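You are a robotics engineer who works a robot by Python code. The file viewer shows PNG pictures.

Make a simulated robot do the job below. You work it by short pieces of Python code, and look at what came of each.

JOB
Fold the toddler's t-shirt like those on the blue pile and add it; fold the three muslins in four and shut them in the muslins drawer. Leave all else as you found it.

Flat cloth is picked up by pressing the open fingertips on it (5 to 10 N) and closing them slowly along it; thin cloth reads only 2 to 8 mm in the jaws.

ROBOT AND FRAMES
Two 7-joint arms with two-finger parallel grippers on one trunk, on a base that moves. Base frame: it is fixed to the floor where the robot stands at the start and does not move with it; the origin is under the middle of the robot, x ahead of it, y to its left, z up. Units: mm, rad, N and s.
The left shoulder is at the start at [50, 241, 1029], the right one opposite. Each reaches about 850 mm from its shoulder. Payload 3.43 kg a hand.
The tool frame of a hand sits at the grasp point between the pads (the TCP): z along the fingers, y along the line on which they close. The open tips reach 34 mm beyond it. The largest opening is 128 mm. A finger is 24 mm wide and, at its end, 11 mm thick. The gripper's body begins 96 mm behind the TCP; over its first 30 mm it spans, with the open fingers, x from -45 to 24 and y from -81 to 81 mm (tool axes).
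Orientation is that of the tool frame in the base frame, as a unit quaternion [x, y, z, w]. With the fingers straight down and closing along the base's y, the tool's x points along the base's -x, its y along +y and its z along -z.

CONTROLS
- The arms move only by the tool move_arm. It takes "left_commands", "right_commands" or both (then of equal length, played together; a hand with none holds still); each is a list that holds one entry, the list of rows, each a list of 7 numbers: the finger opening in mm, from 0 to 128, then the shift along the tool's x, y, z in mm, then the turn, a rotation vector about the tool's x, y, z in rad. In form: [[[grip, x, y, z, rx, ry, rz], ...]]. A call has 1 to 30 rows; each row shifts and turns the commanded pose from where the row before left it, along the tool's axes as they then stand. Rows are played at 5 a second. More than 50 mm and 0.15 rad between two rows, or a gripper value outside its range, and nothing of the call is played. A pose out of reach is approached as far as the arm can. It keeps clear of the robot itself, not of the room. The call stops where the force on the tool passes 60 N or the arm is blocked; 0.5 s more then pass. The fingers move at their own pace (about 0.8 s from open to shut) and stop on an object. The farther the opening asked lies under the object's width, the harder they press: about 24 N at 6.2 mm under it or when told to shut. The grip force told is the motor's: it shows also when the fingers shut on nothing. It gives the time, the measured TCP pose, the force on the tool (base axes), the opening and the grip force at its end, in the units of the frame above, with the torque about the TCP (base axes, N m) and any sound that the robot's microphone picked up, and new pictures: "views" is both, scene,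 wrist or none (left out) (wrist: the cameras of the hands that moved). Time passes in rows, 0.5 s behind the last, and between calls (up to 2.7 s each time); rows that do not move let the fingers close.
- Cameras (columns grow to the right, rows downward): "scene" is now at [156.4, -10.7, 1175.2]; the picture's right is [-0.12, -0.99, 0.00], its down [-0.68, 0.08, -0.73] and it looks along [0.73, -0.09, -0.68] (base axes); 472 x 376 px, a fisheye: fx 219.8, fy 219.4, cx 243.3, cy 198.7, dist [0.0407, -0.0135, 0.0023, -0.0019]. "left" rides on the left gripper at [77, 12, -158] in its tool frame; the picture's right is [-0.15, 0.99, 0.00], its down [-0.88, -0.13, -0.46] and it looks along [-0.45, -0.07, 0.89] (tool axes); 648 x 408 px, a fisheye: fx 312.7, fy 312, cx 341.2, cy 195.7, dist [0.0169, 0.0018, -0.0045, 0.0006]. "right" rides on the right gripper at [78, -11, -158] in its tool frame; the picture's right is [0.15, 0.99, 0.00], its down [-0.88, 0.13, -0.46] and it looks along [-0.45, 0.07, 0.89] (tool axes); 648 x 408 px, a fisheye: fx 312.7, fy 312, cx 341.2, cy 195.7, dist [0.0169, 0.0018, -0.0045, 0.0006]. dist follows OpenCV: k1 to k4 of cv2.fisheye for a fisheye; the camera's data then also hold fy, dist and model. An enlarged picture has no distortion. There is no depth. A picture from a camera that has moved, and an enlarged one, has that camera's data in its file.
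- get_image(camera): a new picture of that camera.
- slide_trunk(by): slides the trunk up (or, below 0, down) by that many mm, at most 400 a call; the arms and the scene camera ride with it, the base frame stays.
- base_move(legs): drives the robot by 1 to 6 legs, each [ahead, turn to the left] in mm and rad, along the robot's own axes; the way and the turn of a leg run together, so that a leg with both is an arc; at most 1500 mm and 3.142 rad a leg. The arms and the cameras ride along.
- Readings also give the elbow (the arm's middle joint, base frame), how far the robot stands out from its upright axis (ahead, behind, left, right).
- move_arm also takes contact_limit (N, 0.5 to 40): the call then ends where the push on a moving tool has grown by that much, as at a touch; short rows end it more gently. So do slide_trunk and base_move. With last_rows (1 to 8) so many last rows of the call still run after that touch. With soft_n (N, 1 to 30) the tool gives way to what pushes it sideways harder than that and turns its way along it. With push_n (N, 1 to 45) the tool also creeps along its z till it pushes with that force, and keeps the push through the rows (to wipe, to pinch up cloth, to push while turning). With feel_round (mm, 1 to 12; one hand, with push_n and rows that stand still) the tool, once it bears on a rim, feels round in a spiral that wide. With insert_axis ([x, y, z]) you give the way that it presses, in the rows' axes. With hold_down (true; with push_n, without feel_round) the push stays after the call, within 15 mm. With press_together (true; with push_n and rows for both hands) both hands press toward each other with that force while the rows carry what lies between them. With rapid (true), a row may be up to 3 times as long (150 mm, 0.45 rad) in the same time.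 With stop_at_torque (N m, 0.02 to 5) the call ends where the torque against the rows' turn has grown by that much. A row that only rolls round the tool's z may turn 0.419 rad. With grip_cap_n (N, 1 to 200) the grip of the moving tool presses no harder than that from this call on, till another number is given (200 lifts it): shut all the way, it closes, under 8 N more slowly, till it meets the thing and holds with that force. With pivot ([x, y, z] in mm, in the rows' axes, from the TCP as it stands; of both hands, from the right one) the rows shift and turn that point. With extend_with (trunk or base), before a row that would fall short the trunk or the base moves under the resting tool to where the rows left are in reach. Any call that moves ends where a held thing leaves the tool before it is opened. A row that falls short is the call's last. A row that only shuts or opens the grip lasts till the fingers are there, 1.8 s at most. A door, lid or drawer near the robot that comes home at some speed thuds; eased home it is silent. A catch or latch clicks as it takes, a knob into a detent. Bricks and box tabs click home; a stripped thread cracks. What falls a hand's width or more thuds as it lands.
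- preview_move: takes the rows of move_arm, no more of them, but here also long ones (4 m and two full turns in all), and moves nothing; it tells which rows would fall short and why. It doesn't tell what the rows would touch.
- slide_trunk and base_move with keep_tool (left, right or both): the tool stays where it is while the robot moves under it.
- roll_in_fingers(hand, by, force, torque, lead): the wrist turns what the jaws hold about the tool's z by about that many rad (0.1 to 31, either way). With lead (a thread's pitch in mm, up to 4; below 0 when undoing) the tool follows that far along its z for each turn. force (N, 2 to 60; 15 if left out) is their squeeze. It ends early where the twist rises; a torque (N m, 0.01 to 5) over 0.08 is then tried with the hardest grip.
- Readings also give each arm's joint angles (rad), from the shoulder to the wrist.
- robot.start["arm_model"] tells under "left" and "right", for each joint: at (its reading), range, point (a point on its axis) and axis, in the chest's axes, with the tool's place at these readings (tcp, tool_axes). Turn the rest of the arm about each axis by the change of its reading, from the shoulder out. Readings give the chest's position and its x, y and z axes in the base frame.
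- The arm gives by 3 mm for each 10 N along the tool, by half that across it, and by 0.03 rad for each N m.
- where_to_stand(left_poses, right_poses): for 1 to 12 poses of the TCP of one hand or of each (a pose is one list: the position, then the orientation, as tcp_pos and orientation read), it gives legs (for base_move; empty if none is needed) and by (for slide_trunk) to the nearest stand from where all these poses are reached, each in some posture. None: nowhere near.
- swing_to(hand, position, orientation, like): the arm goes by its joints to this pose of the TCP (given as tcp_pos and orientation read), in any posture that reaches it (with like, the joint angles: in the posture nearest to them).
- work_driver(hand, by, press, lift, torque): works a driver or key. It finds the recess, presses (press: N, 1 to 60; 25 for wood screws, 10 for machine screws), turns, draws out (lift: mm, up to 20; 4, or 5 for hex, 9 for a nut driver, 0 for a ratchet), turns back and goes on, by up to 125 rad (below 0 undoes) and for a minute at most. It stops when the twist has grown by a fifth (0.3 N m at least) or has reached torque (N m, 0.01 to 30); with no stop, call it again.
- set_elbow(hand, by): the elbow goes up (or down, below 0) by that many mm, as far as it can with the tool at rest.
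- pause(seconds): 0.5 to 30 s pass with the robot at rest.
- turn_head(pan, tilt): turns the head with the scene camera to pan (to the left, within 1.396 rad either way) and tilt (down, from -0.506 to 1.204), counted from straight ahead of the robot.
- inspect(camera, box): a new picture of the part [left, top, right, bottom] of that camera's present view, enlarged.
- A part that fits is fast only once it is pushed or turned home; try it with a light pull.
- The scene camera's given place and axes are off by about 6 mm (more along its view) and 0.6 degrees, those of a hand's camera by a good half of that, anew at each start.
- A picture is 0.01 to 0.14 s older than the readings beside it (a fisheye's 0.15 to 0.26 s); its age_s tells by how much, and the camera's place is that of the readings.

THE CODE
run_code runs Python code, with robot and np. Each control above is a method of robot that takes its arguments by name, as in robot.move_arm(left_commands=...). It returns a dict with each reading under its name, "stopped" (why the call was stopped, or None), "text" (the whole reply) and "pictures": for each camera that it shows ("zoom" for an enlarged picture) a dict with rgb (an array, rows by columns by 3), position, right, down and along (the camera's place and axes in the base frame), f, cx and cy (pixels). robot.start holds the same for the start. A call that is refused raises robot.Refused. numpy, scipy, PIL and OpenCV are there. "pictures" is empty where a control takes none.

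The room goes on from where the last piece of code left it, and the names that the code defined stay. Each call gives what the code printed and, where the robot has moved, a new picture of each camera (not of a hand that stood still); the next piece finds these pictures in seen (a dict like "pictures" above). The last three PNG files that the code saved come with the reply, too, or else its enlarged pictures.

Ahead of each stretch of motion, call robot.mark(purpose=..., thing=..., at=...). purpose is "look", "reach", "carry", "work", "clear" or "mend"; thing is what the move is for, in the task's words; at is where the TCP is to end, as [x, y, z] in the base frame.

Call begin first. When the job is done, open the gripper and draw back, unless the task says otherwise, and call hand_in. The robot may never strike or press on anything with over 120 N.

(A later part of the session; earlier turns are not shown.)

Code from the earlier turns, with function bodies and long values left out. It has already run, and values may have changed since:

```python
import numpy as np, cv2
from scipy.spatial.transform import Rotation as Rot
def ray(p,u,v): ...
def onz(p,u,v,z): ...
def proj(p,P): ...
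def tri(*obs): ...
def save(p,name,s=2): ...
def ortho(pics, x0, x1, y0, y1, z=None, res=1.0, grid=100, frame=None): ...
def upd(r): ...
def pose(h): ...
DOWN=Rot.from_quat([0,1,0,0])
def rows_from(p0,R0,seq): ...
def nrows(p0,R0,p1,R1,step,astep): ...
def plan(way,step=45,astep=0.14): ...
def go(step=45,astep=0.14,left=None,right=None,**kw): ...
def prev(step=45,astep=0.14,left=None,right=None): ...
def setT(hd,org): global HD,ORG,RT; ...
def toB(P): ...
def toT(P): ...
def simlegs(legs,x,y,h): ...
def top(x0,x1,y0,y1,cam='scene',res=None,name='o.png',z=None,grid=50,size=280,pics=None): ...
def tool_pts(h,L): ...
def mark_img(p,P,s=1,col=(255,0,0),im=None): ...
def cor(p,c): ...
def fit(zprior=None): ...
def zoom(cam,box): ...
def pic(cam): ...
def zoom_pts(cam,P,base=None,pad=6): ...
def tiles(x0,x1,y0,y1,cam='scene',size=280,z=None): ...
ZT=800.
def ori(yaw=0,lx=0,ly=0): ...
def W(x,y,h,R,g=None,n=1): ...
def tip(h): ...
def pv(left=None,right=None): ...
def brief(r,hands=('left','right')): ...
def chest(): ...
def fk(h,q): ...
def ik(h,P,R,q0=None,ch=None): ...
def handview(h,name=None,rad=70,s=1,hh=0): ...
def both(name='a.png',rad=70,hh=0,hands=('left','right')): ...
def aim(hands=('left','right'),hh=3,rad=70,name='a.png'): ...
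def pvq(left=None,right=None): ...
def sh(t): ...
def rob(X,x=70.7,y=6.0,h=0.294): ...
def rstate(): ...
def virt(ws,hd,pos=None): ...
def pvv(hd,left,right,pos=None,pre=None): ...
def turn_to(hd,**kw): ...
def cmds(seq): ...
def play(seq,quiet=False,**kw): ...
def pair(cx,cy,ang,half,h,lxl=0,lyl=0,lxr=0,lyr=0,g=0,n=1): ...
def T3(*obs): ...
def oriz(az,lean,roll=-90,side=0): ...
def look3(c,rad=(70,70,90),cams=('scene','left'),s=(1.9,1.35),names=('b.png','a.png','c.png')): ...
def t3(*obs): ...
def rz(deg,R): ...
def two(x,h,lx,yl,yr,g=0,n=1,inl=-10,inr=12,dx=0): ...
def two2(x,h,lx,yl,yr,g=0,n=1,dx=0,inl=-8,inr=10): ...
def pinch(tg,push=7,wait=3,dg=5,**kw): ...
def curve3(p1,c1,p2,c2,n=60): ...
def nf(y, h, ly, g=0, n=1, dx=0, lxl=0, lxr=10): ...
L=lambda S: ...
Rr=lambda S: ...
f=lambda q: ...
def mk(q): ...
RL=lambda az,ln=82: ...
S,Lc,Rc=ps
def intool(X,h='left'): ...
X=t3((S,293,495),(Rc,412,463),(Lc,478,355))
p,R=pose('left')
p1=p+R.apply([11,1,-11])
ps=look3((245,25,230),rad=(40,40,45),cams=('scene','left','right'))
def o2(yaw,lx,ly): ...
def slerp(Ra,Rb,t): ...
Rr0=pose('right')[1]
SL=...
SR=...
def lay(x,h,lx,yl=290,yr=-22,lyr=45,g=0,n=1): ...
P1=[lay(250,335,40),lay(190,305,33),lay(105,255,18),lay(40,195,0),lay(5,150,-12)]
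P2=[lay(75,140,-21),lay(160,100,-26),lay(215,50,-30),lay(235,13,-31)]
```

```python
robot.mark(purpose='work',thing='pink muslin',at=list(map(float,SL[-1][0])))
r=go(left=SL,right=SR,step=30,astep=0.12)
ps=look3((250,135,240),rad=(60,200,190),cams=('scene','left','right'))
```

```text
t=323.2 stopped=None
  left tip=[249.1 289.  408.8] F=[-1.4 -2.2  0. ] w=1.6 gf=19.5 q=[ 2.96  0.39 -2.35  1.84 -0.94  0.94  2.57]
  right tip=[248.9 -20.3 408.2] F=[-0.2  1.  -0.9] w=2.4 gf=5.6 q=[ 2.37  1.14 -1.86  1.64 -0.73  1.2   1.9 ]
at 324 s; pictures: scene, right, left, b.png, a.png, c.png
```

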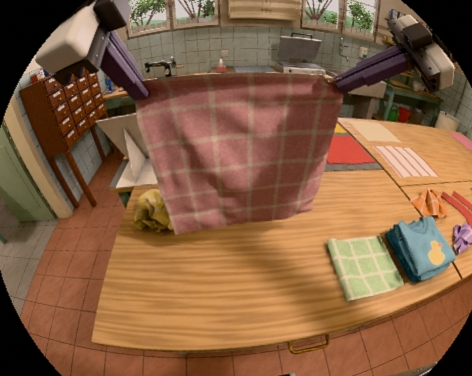

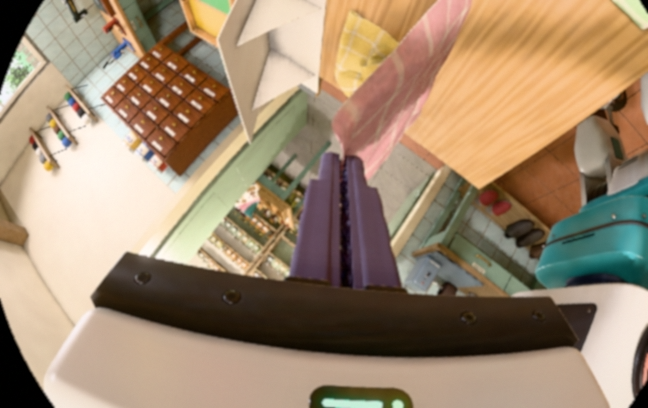

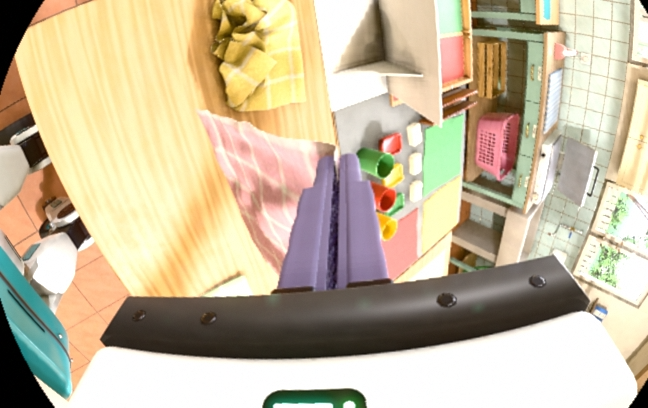

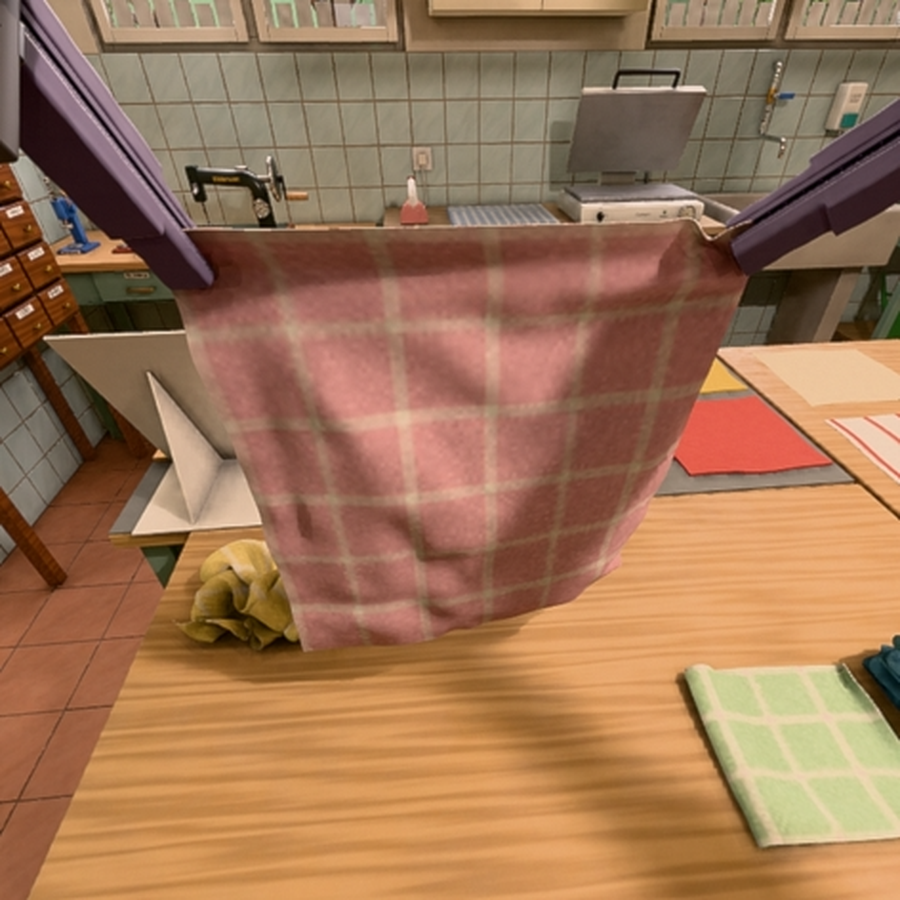

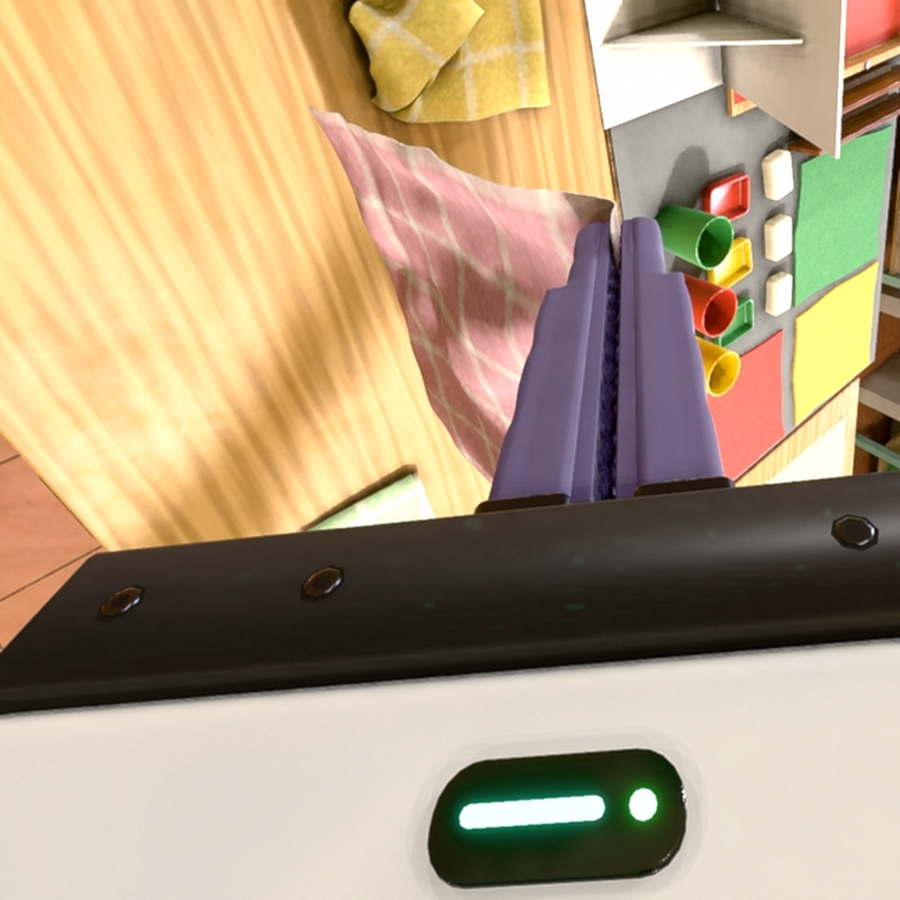

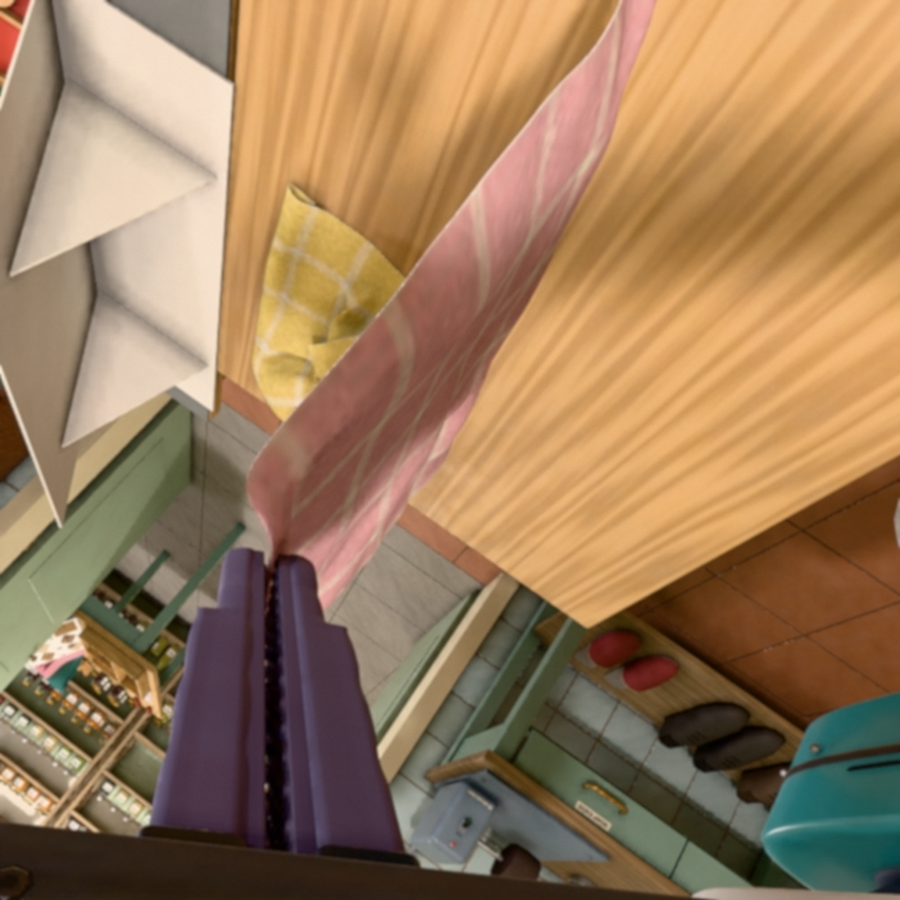

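```python
ps=look3((255,140,90),rad=(60,190,60),cams=('scene','left','right'))
```

```text
at 326 s; pictures: b.png, a.png, c.png
```

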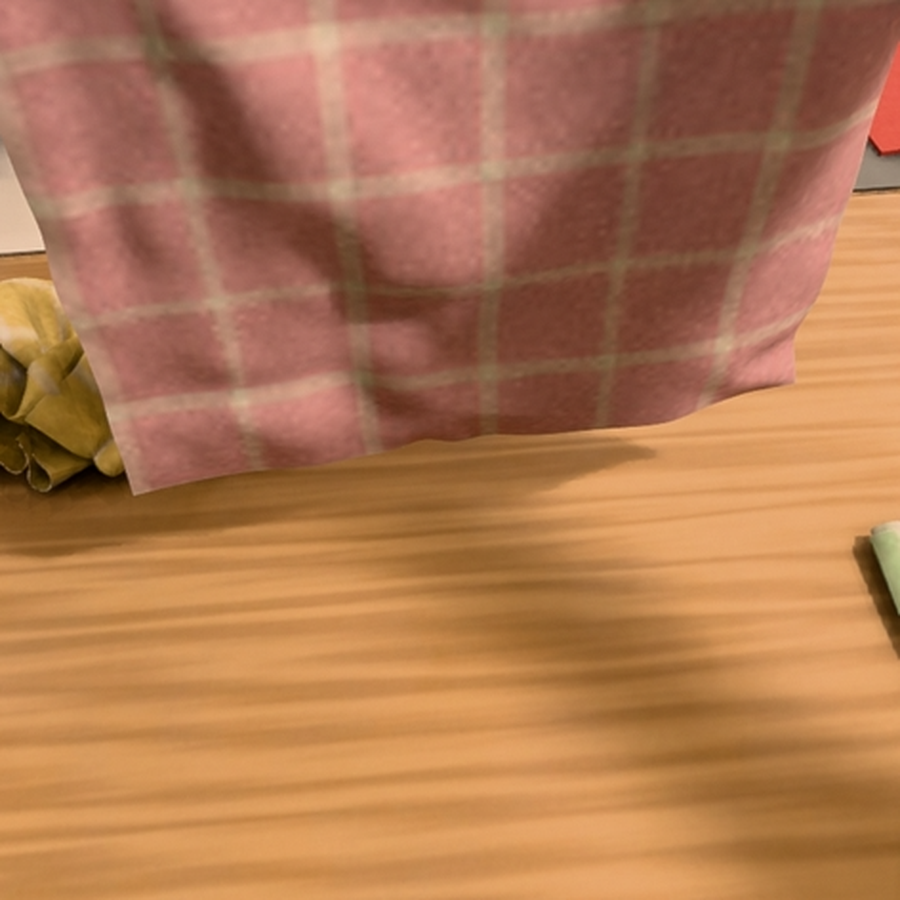

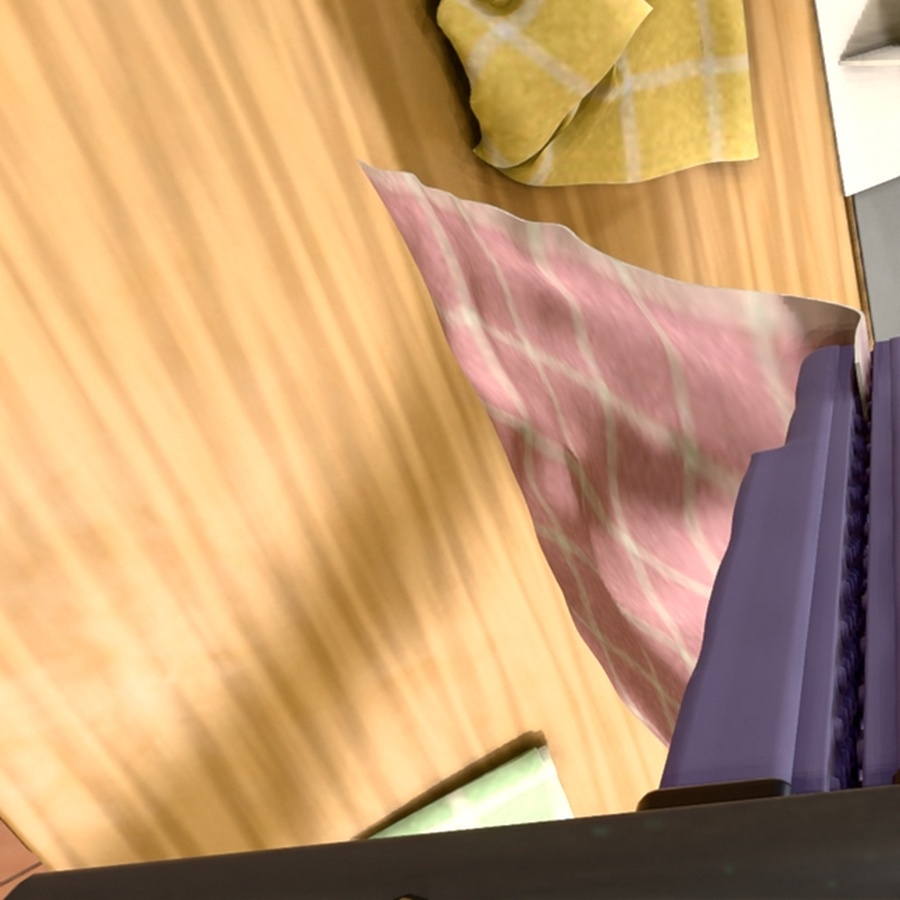

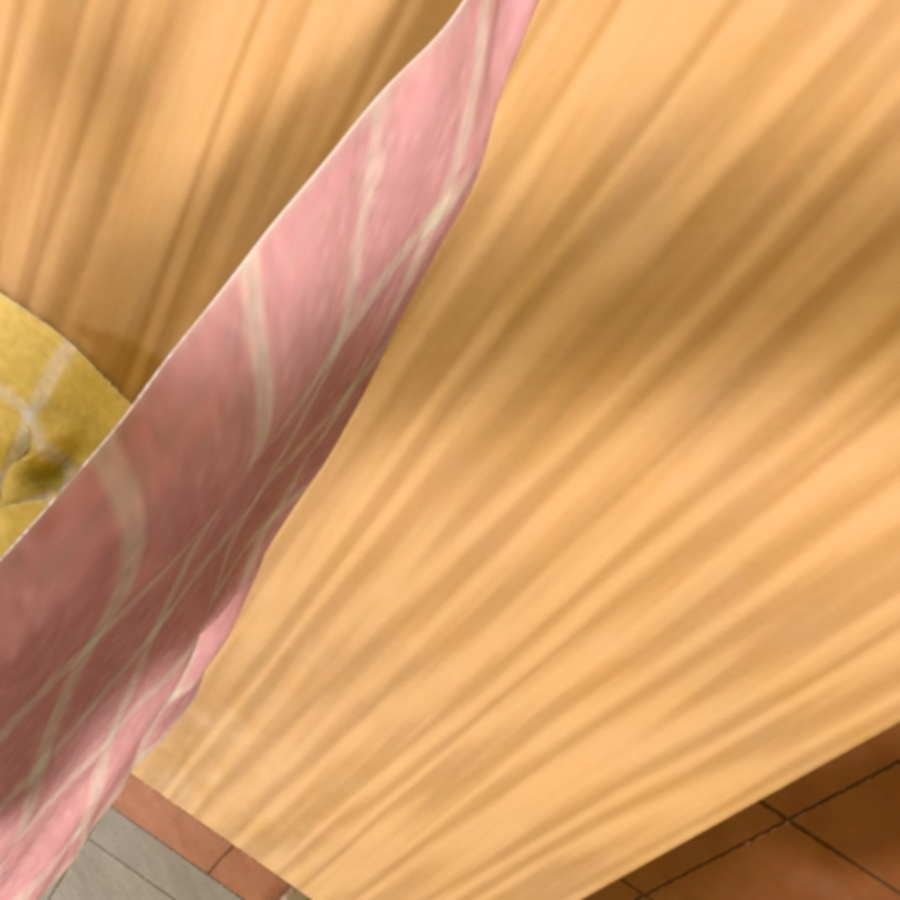

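```python
S,Lc,Rc=ps
print(t3((S,133,495),(Lc,358,160)), t3((S,370,452),(Lc,483,402)))
u,v=[(q+.5)/S['k']-.5 for q in (794,382)]; print([np.round(toT(onz(S,u,v,ZT+h))-[0,0,ZT]).tolist() for h in (65,75,85)])
P1=[lay(285,362,42,288,-20),lay(275,340,40,288,-20),lay(215,316,34,288,-20),lay(160,290,26,288,-20),lay(98,252,15,288,-20),lay(40,195,0,288,-20),lay(8,150,-12,288,-20)]
print(sh(pvq(left=L(P1+P2),right=Rr(P1+P2))))
```

```text
(array([245.6, 299.5,  85.4]), array([0.9, 0.9])) (array([255.1, 181.3,  90. ]), array([0.6, 0.6]))
[[299.0, -63.0, 65.0], [290.0, -57.0, 75.0], [281.0, -52.0, 85.0]]
every row is in reach
at 326 s; pictures: scene
```

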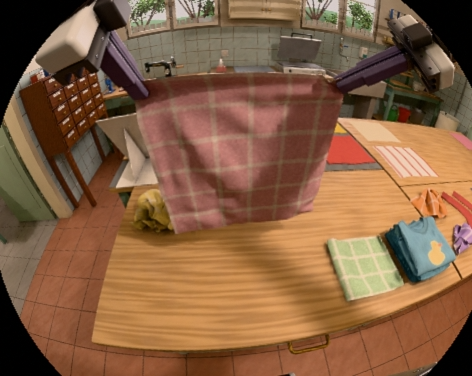

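```python
YL,YR=295,-13
P1=[lay(275,360,42,YL,YR),lay(268,338,40,YL,YR),lay(212,315,34,YL,YR),lay(158,290,26,YL,YR),lay(98,252,15,YL,YR),lay(40,195,0,YL,YR),lay(8,150,-12,YL,YR)]
robot.mark(purpose='work',thing='pink muslin',at=list(map(float,P1[-1][0][0])))
r=go(left=L(P1),right=Rr(P1),step=28)
top(-20,400,-120,400,name='a.png')
```

```text
t=329.7 stopped=None
  left tip=[  7.8 293.2 153.5] F=[0.  0.2 0.2] w=1.6 gf=18.9 q=[ 2.4   0.49 -2.14  2.24 -0.8   1.15  2.85]
  right tip=[  7.5 -13.4 152.8] F=[-1.1  0.5  0.5] w=2.4 gf=5.3 q=[ 2.12  1.68 -2.11  2.31 -0.87  1.28  2.22]
at 330 s; pictures: scene, right, left, a.png
```

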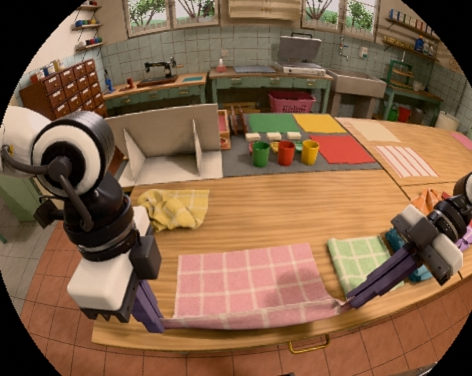

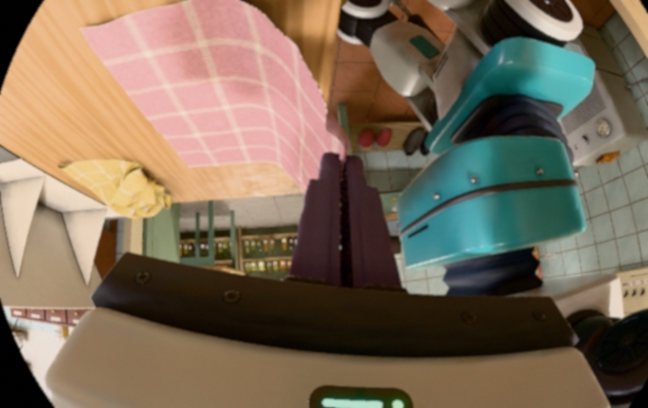

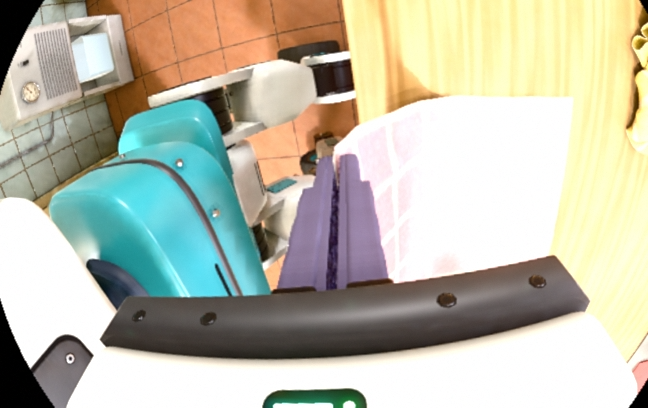

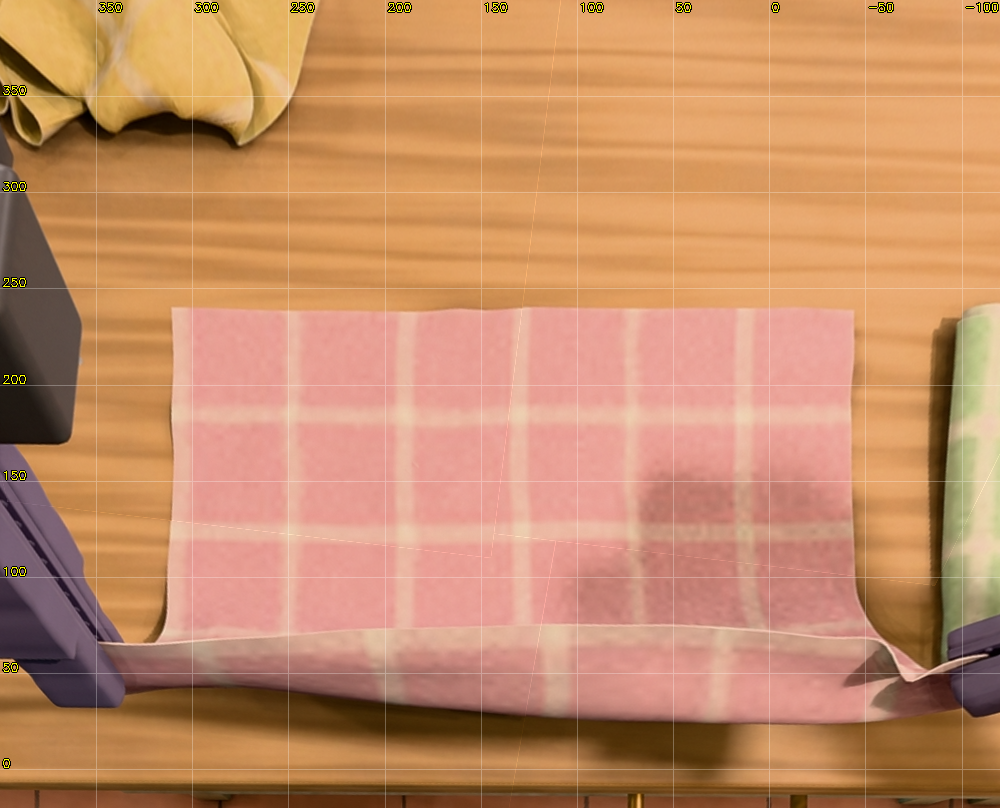

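```python
def lay2(xl,xr,hl,hr,lx,g=0,n=1,yl=YL,yr=YR-2,lyr=43): return W(xl,yl,hl,o2(-90,lx,0),g,n),W(xr,yr,hr,o2(-270,lx,lyr),g,n)
P2=[lay2(75,75,140,143,-20),lay2(152,156,100,104,-25),lay2(198,205,50,54,-28),lay2(214,222,13,18,-30)]
t=sh(pvq(left=L(P2),right=Rr(P2))); print(t)
if 'every' in t:
    r=go(left=L(P2),right=Rr(P2),step=25)
    top(-20,400,-120,400,name='a.png'); both(name='b.png',rad=60,hh=5)
```

```text
every row is in reach
t=333.0 stopped=None
  left tip=[213.5 295.9  13.1] F=[-0.7  0.2 -0.4] w=1.6 gf=19.0 q=[ 1.62  0.11 -2.18  0.84 -0.81  1.62  2.13]
  right tip=[224.3 -13.3  18.2] F=[-0.6  1.2  0.3] w=2.4 gf=5.7 q=[ 1.51  0.68 -2.08  0.96 -0.44  1.46  1.75]
at 333 s; pictures: scene, right, left, a.png, b.png
```

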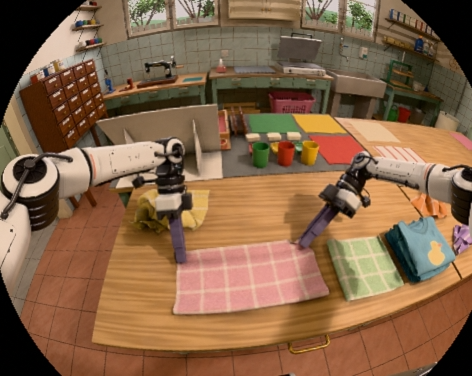

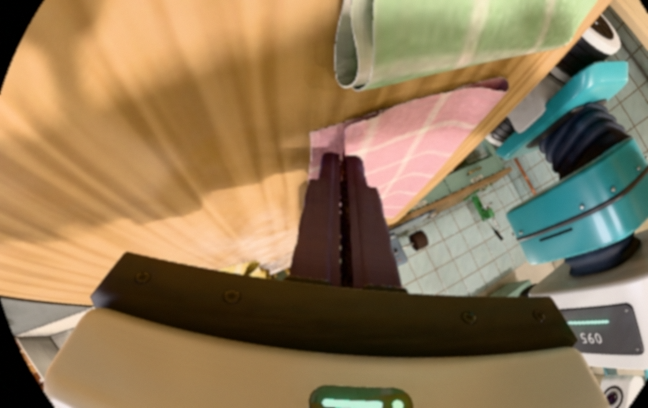

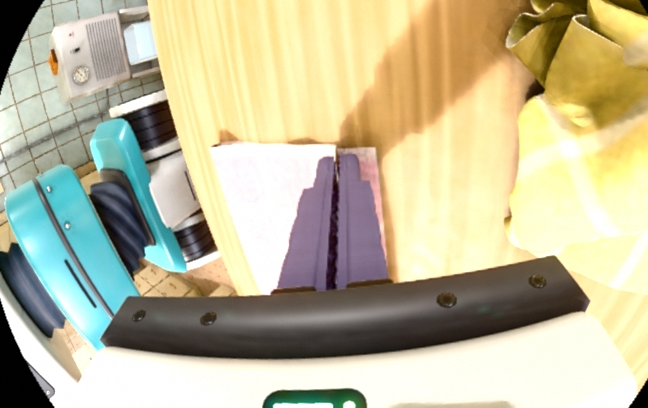

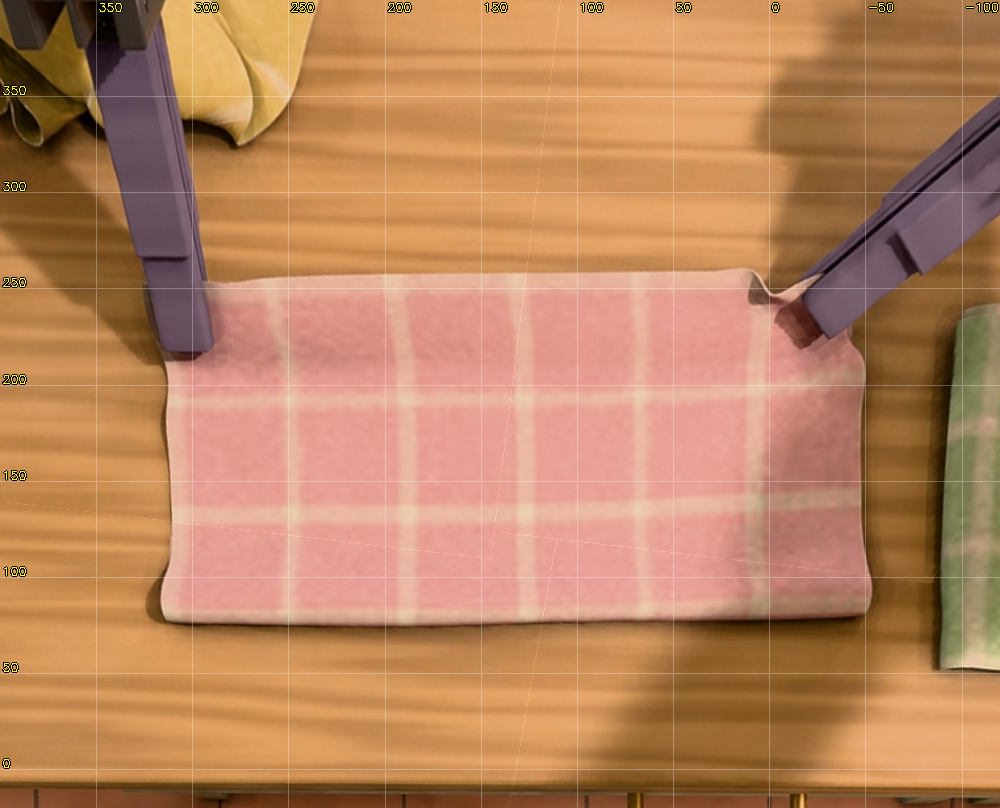

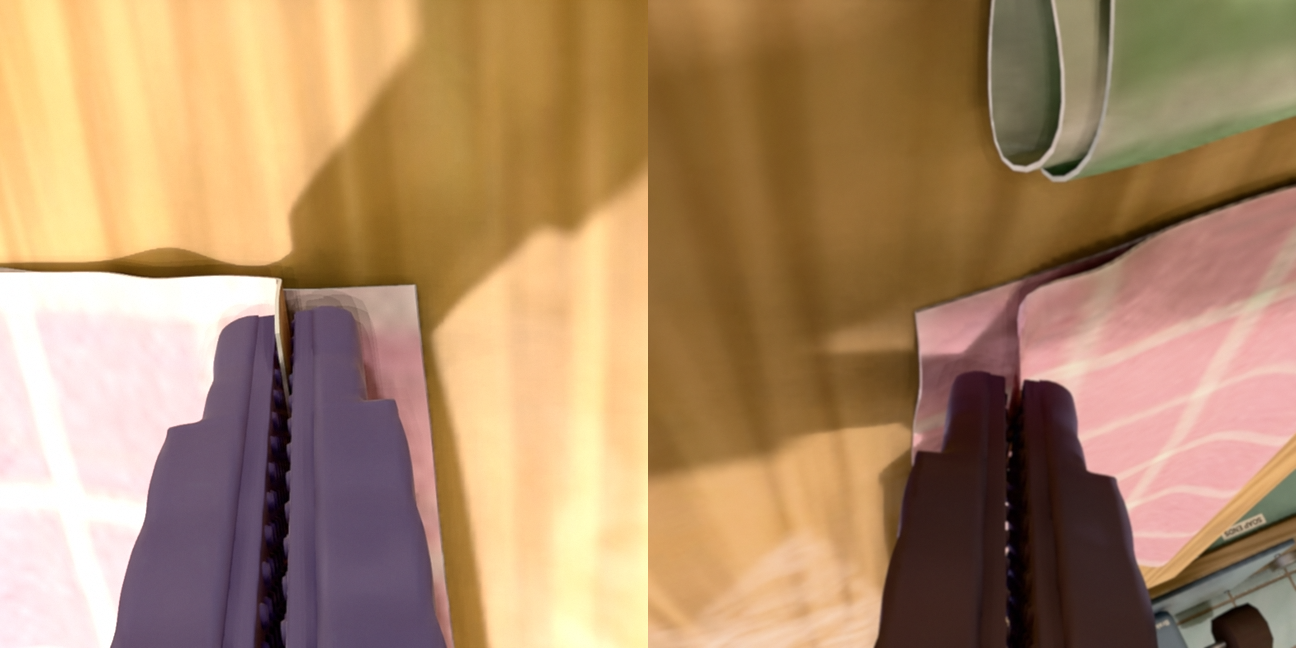

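```python
C=[lay2(218,225,13,18,-30,18,2),lay2(242,246,26,32,-26,22,2,yr=YR-8),lay2(245,245,70,78,-15,28,1,yr=YR-8,lyr=32)]
robot.mark(purpose='clear',thing='pink muslin',at=list(map(float,C[-1][0][0])))
r=go(left=L(C),right=Rr(C),step=25)
top(-20,400,-120,400,name='a.png')
HL=[W(240,298,85,o2(-135,-5,0),40),W(228,295,70,ori(-180,0,-3),46),W(223,294,50,ori(-180,0,-3),46),W(222,293,20,ori(-180,0,-3),46)]
HR=[W(170,60,110,o2(-225,0,15),40),W(105,200,85,ori(-185,8,3),46),W(96,285,52,ori(-180,10,-2),46),W(95,293,20,ori(-180,10,-2),46)]
print(sh(pvq(left=HL,right=HR)))
```

```text
t=335.4 stopped=None
  left tip=[245.8 298.1  70.1] F=[-0.2  0.4 -0.1] w=31.2 gf=0.1 q=[ 1.86  0.24 -2.16  1.18 -0.9   1.42  2.28]
  right tip=[247.  -23.5  77.2] F=[-0.2 -0.3 -0.3] w=27.7 gf=0.1 q=[ 1.78  0.77 -2.11  1.26 -0.65  1.31  1.86]
every row is in reach
at 335 s; pictures: scene, right, left, a.png
```

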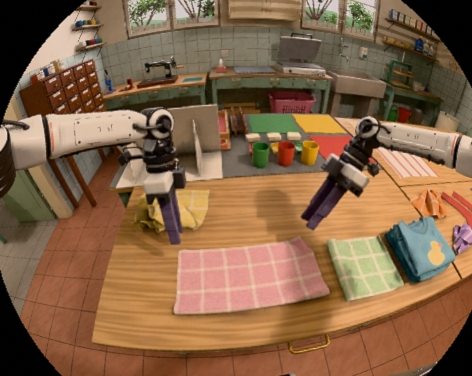

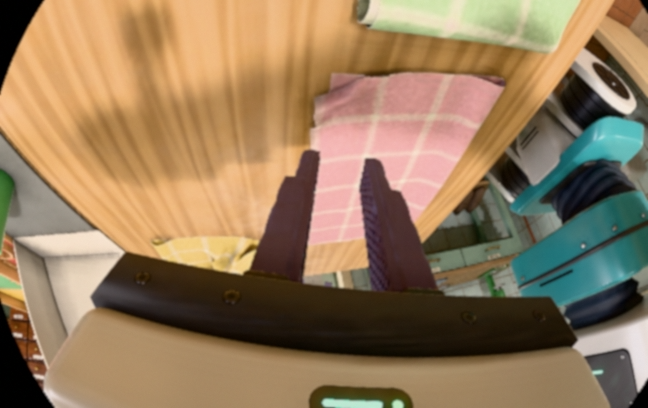

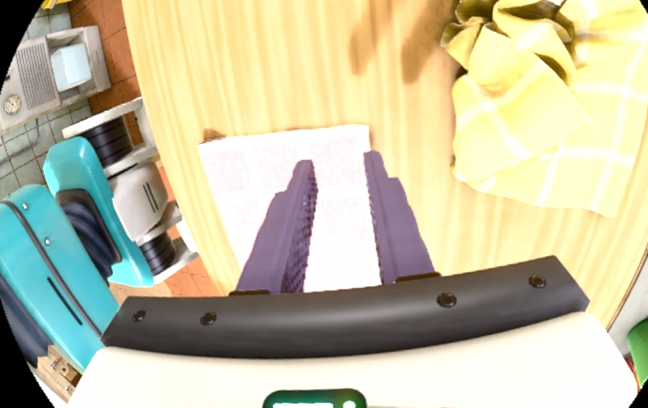

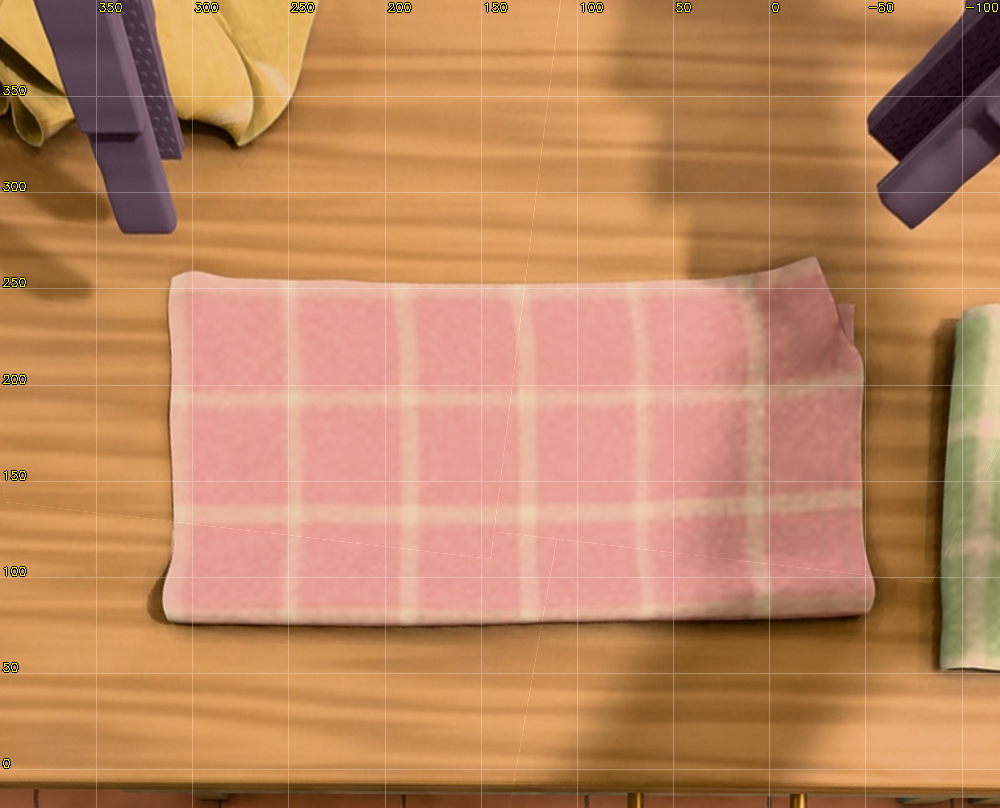

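```python
ps=look3((230,-25,12),rad=(35,35,15),cams=('scene','right'),names=('b.png','c.png'))
robot.mark(purpose='reach',thing='pink muslin',at=list(map(float,HL[-1][0])))
r=go(left=HL,right=HR,step=40)
aim(hh=3,rad=70)
```

```text
t=339.5 stopped=None
  left tip=[218.8 292.4  18.5] F=[-0.4 -0.3  0.1] w=46.5 gf=0.0 q=[ 1.81  0.45 -2.08  1.67 -1.36  1.11  1.1 ]
  right tip=[ 93.2 293.9  22. ] F=[-0.8 -0.2  0.1] w=45.7 gf=0.1 q=[ 1.92 -0.28 -2.02  1.66 -1.42  1.1   1.87]
at 340 s; pictures: scene, right, left, b.png, c.png, a.png
```

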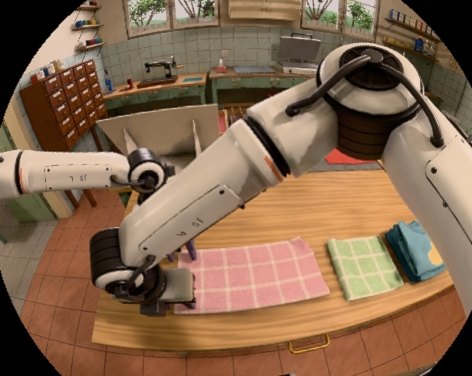

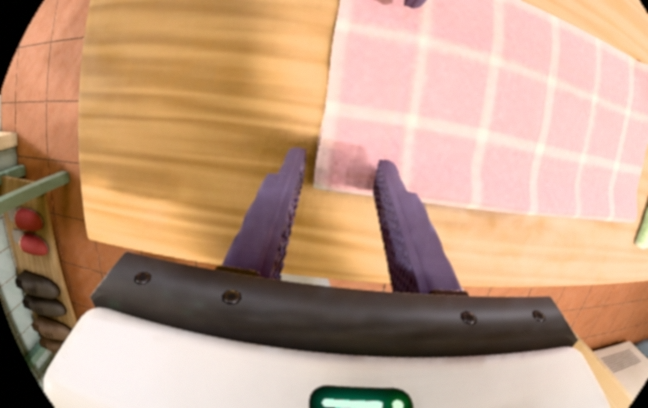

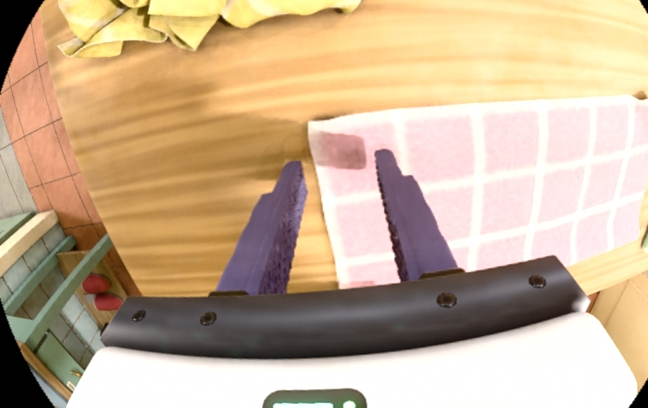

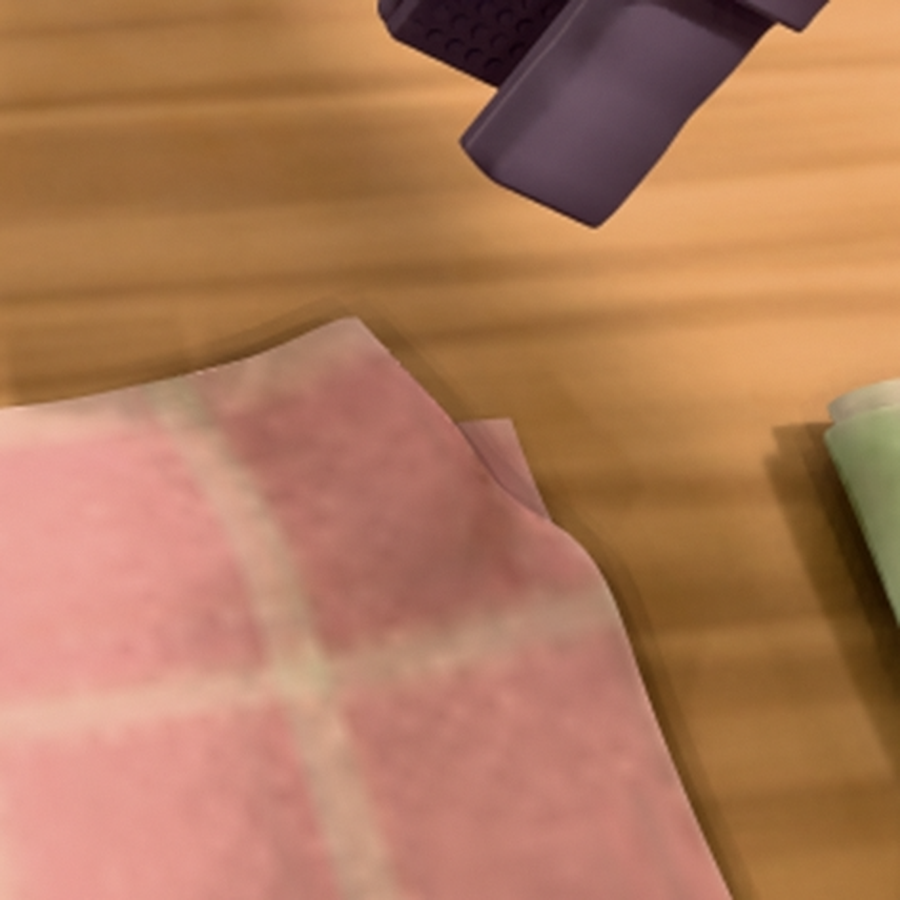

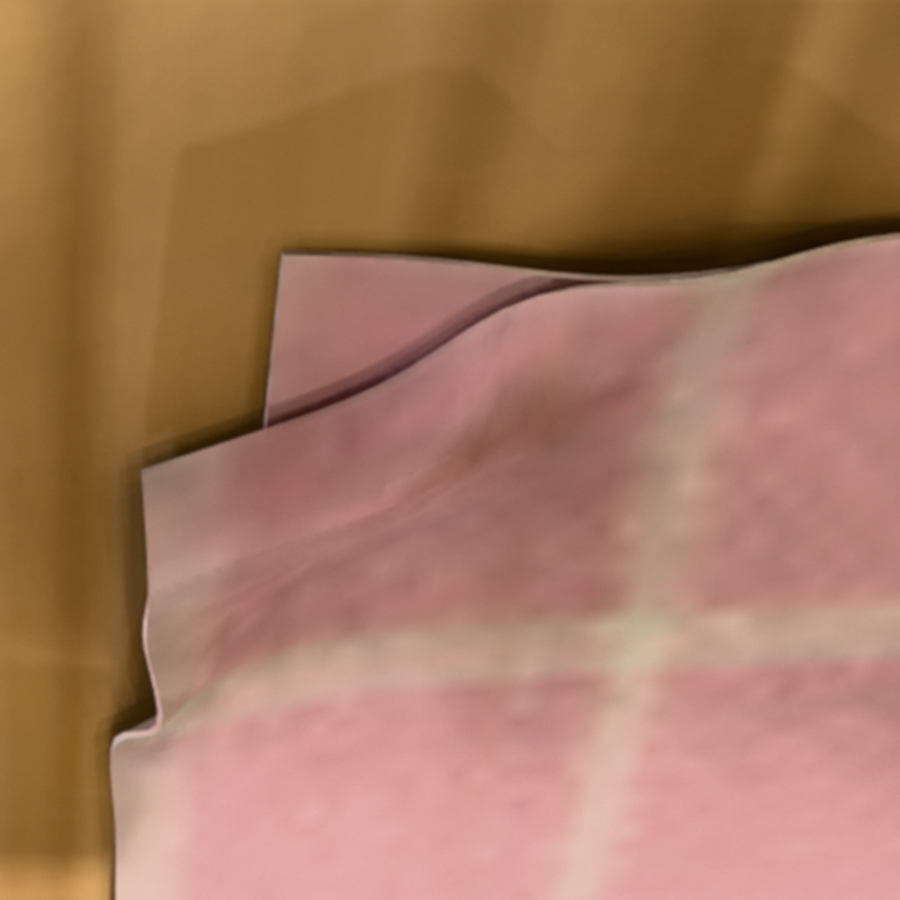

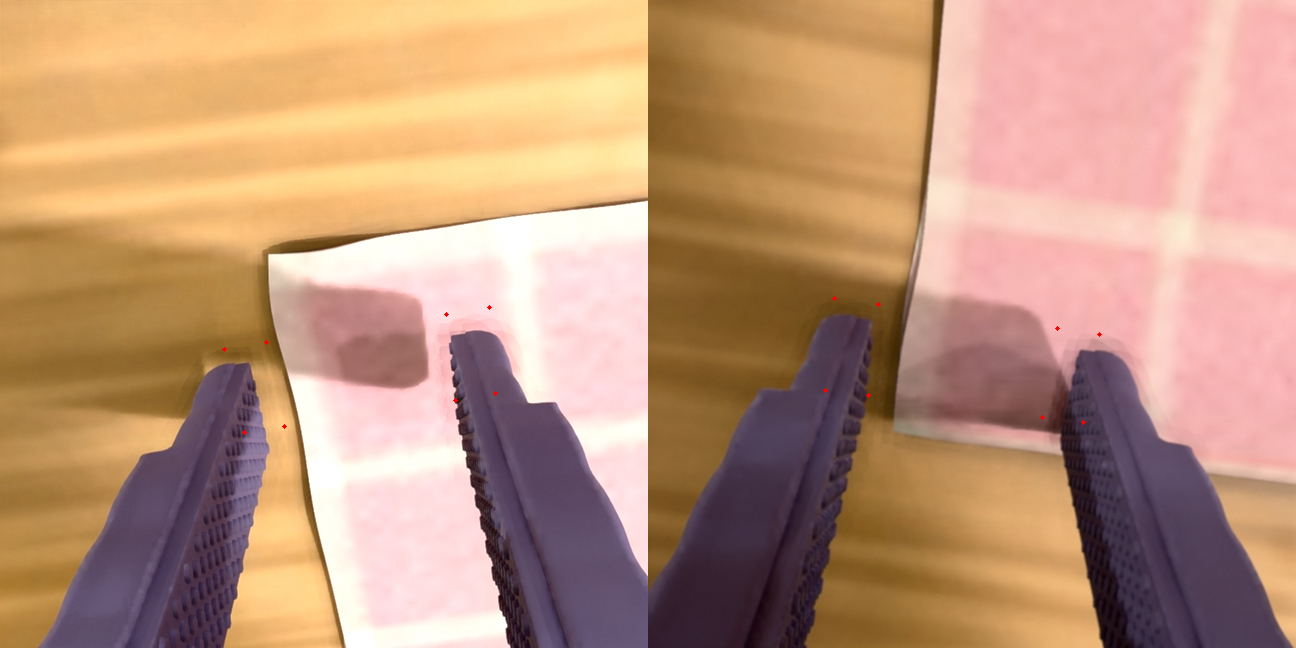

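```python
r=pinch({'left':(223,294,6,ori(-180,0,-3)),'right':(95,293,8,ori(-180,10,-2))},push=8)
both(rad=80)
```

```text
t=345.1 stopped=None
  left tip=[225.4 294.9   0.7] F=[-0.7  0.6  8.7] w=2.1 gf=24.1 q=[ 1.77  0.45 -2.09  1.64 -1.38  1.08  1.08]
  right tip=[ 96.9 291.6   3.9] F=[ 1.3 -1.1  6.4] w=3.3 gf=24.3 q=[ 1.88 -0.29 -2.06  1.64 -1.45  1.08  1.87]
at 345 s; pictures: scene, right, left, a.png
```

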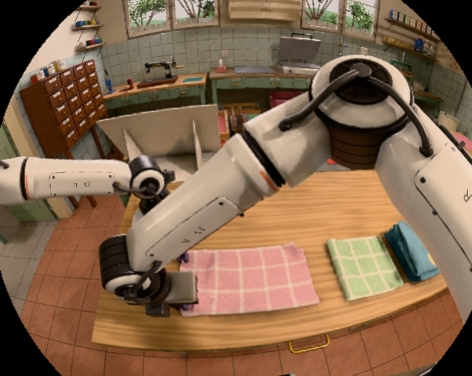

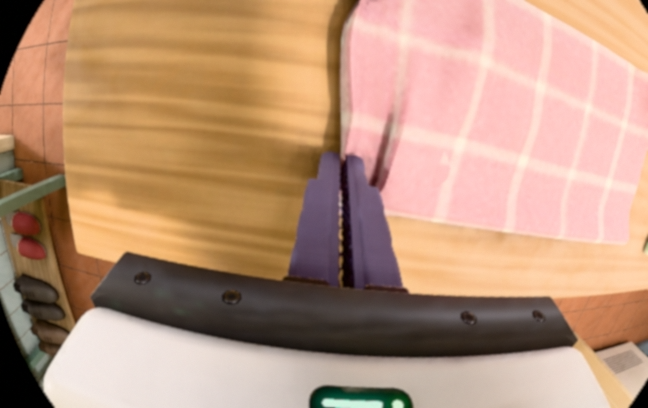

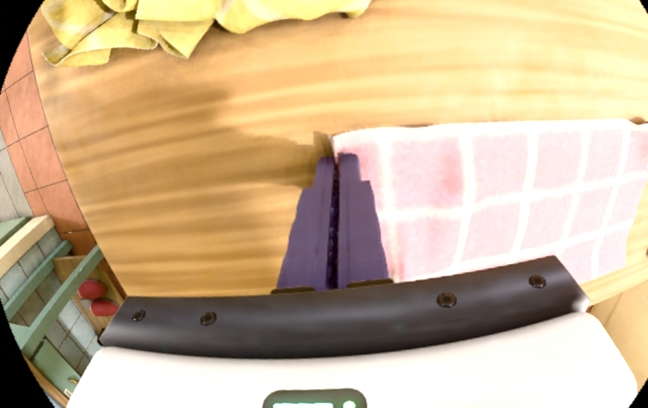

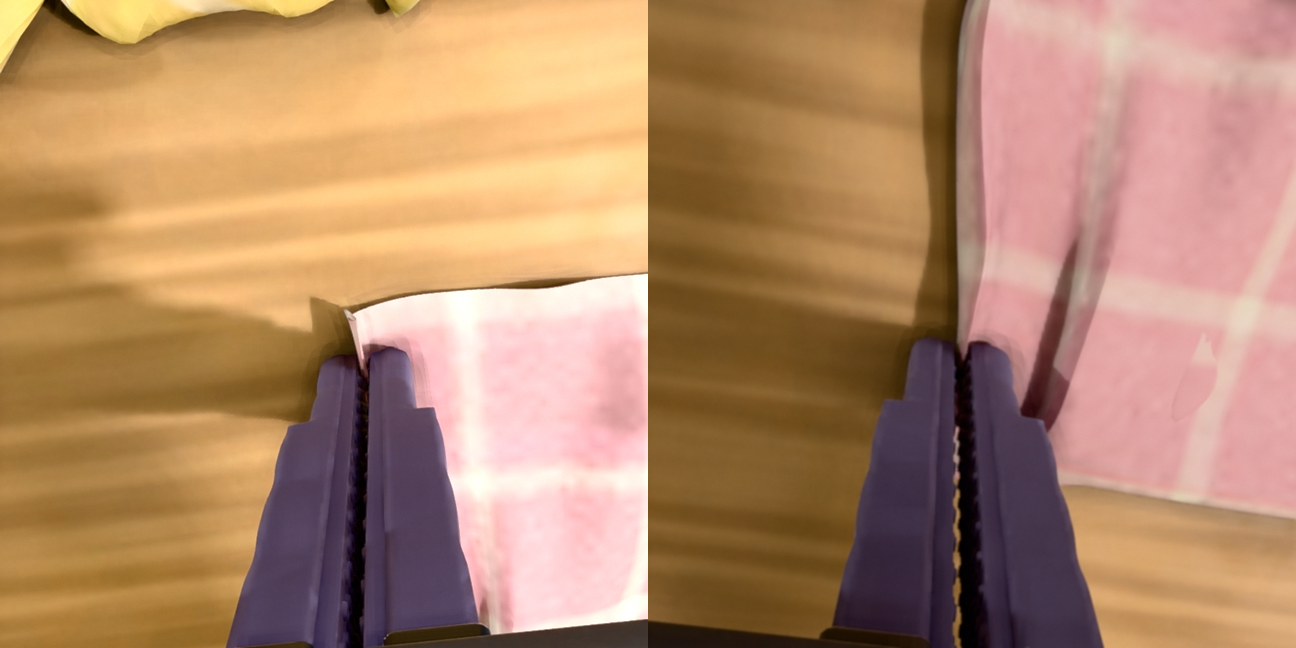

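```python
robot.mark(purpose='work',thing='pink muslin',at=list(map(float,W(223,288,50,ori(-180,0,0))[0])))
r=go(left=[W(224,296,20,ori(-180,0,0),0),W(224,290,50,ori(-180,0,0),0)],right=[W(96,294,22,ori(-180,10,0),0),W(96,288,52,ori(-180,10,0),0)],step=30)
ps=look3((215,290,40),rad=(55,45,40),cams=('right','left'))
top(-20,400,-120,400,name='c.png')
```

```text
t=346.3 stopped=None
  left tip=[224.7 289.5  50.8] F=[-0.7  0.2  0.1] w=2.1 gf=23.5 q=[ 1.86  0.41 -2.05  1.63 -1.31  1.22  1.1 ]
  right tip=[ 94.1 288.7  54.4] F=[ 0.6 -0.5  0.1] w=3.4 gf=23.1 q=[ 1.97 -0.21 -1.96  1.72 -1.4   1.12  1.85]
at 346 s; pictures: scene, right, left, b.png, a.png, c.png
```

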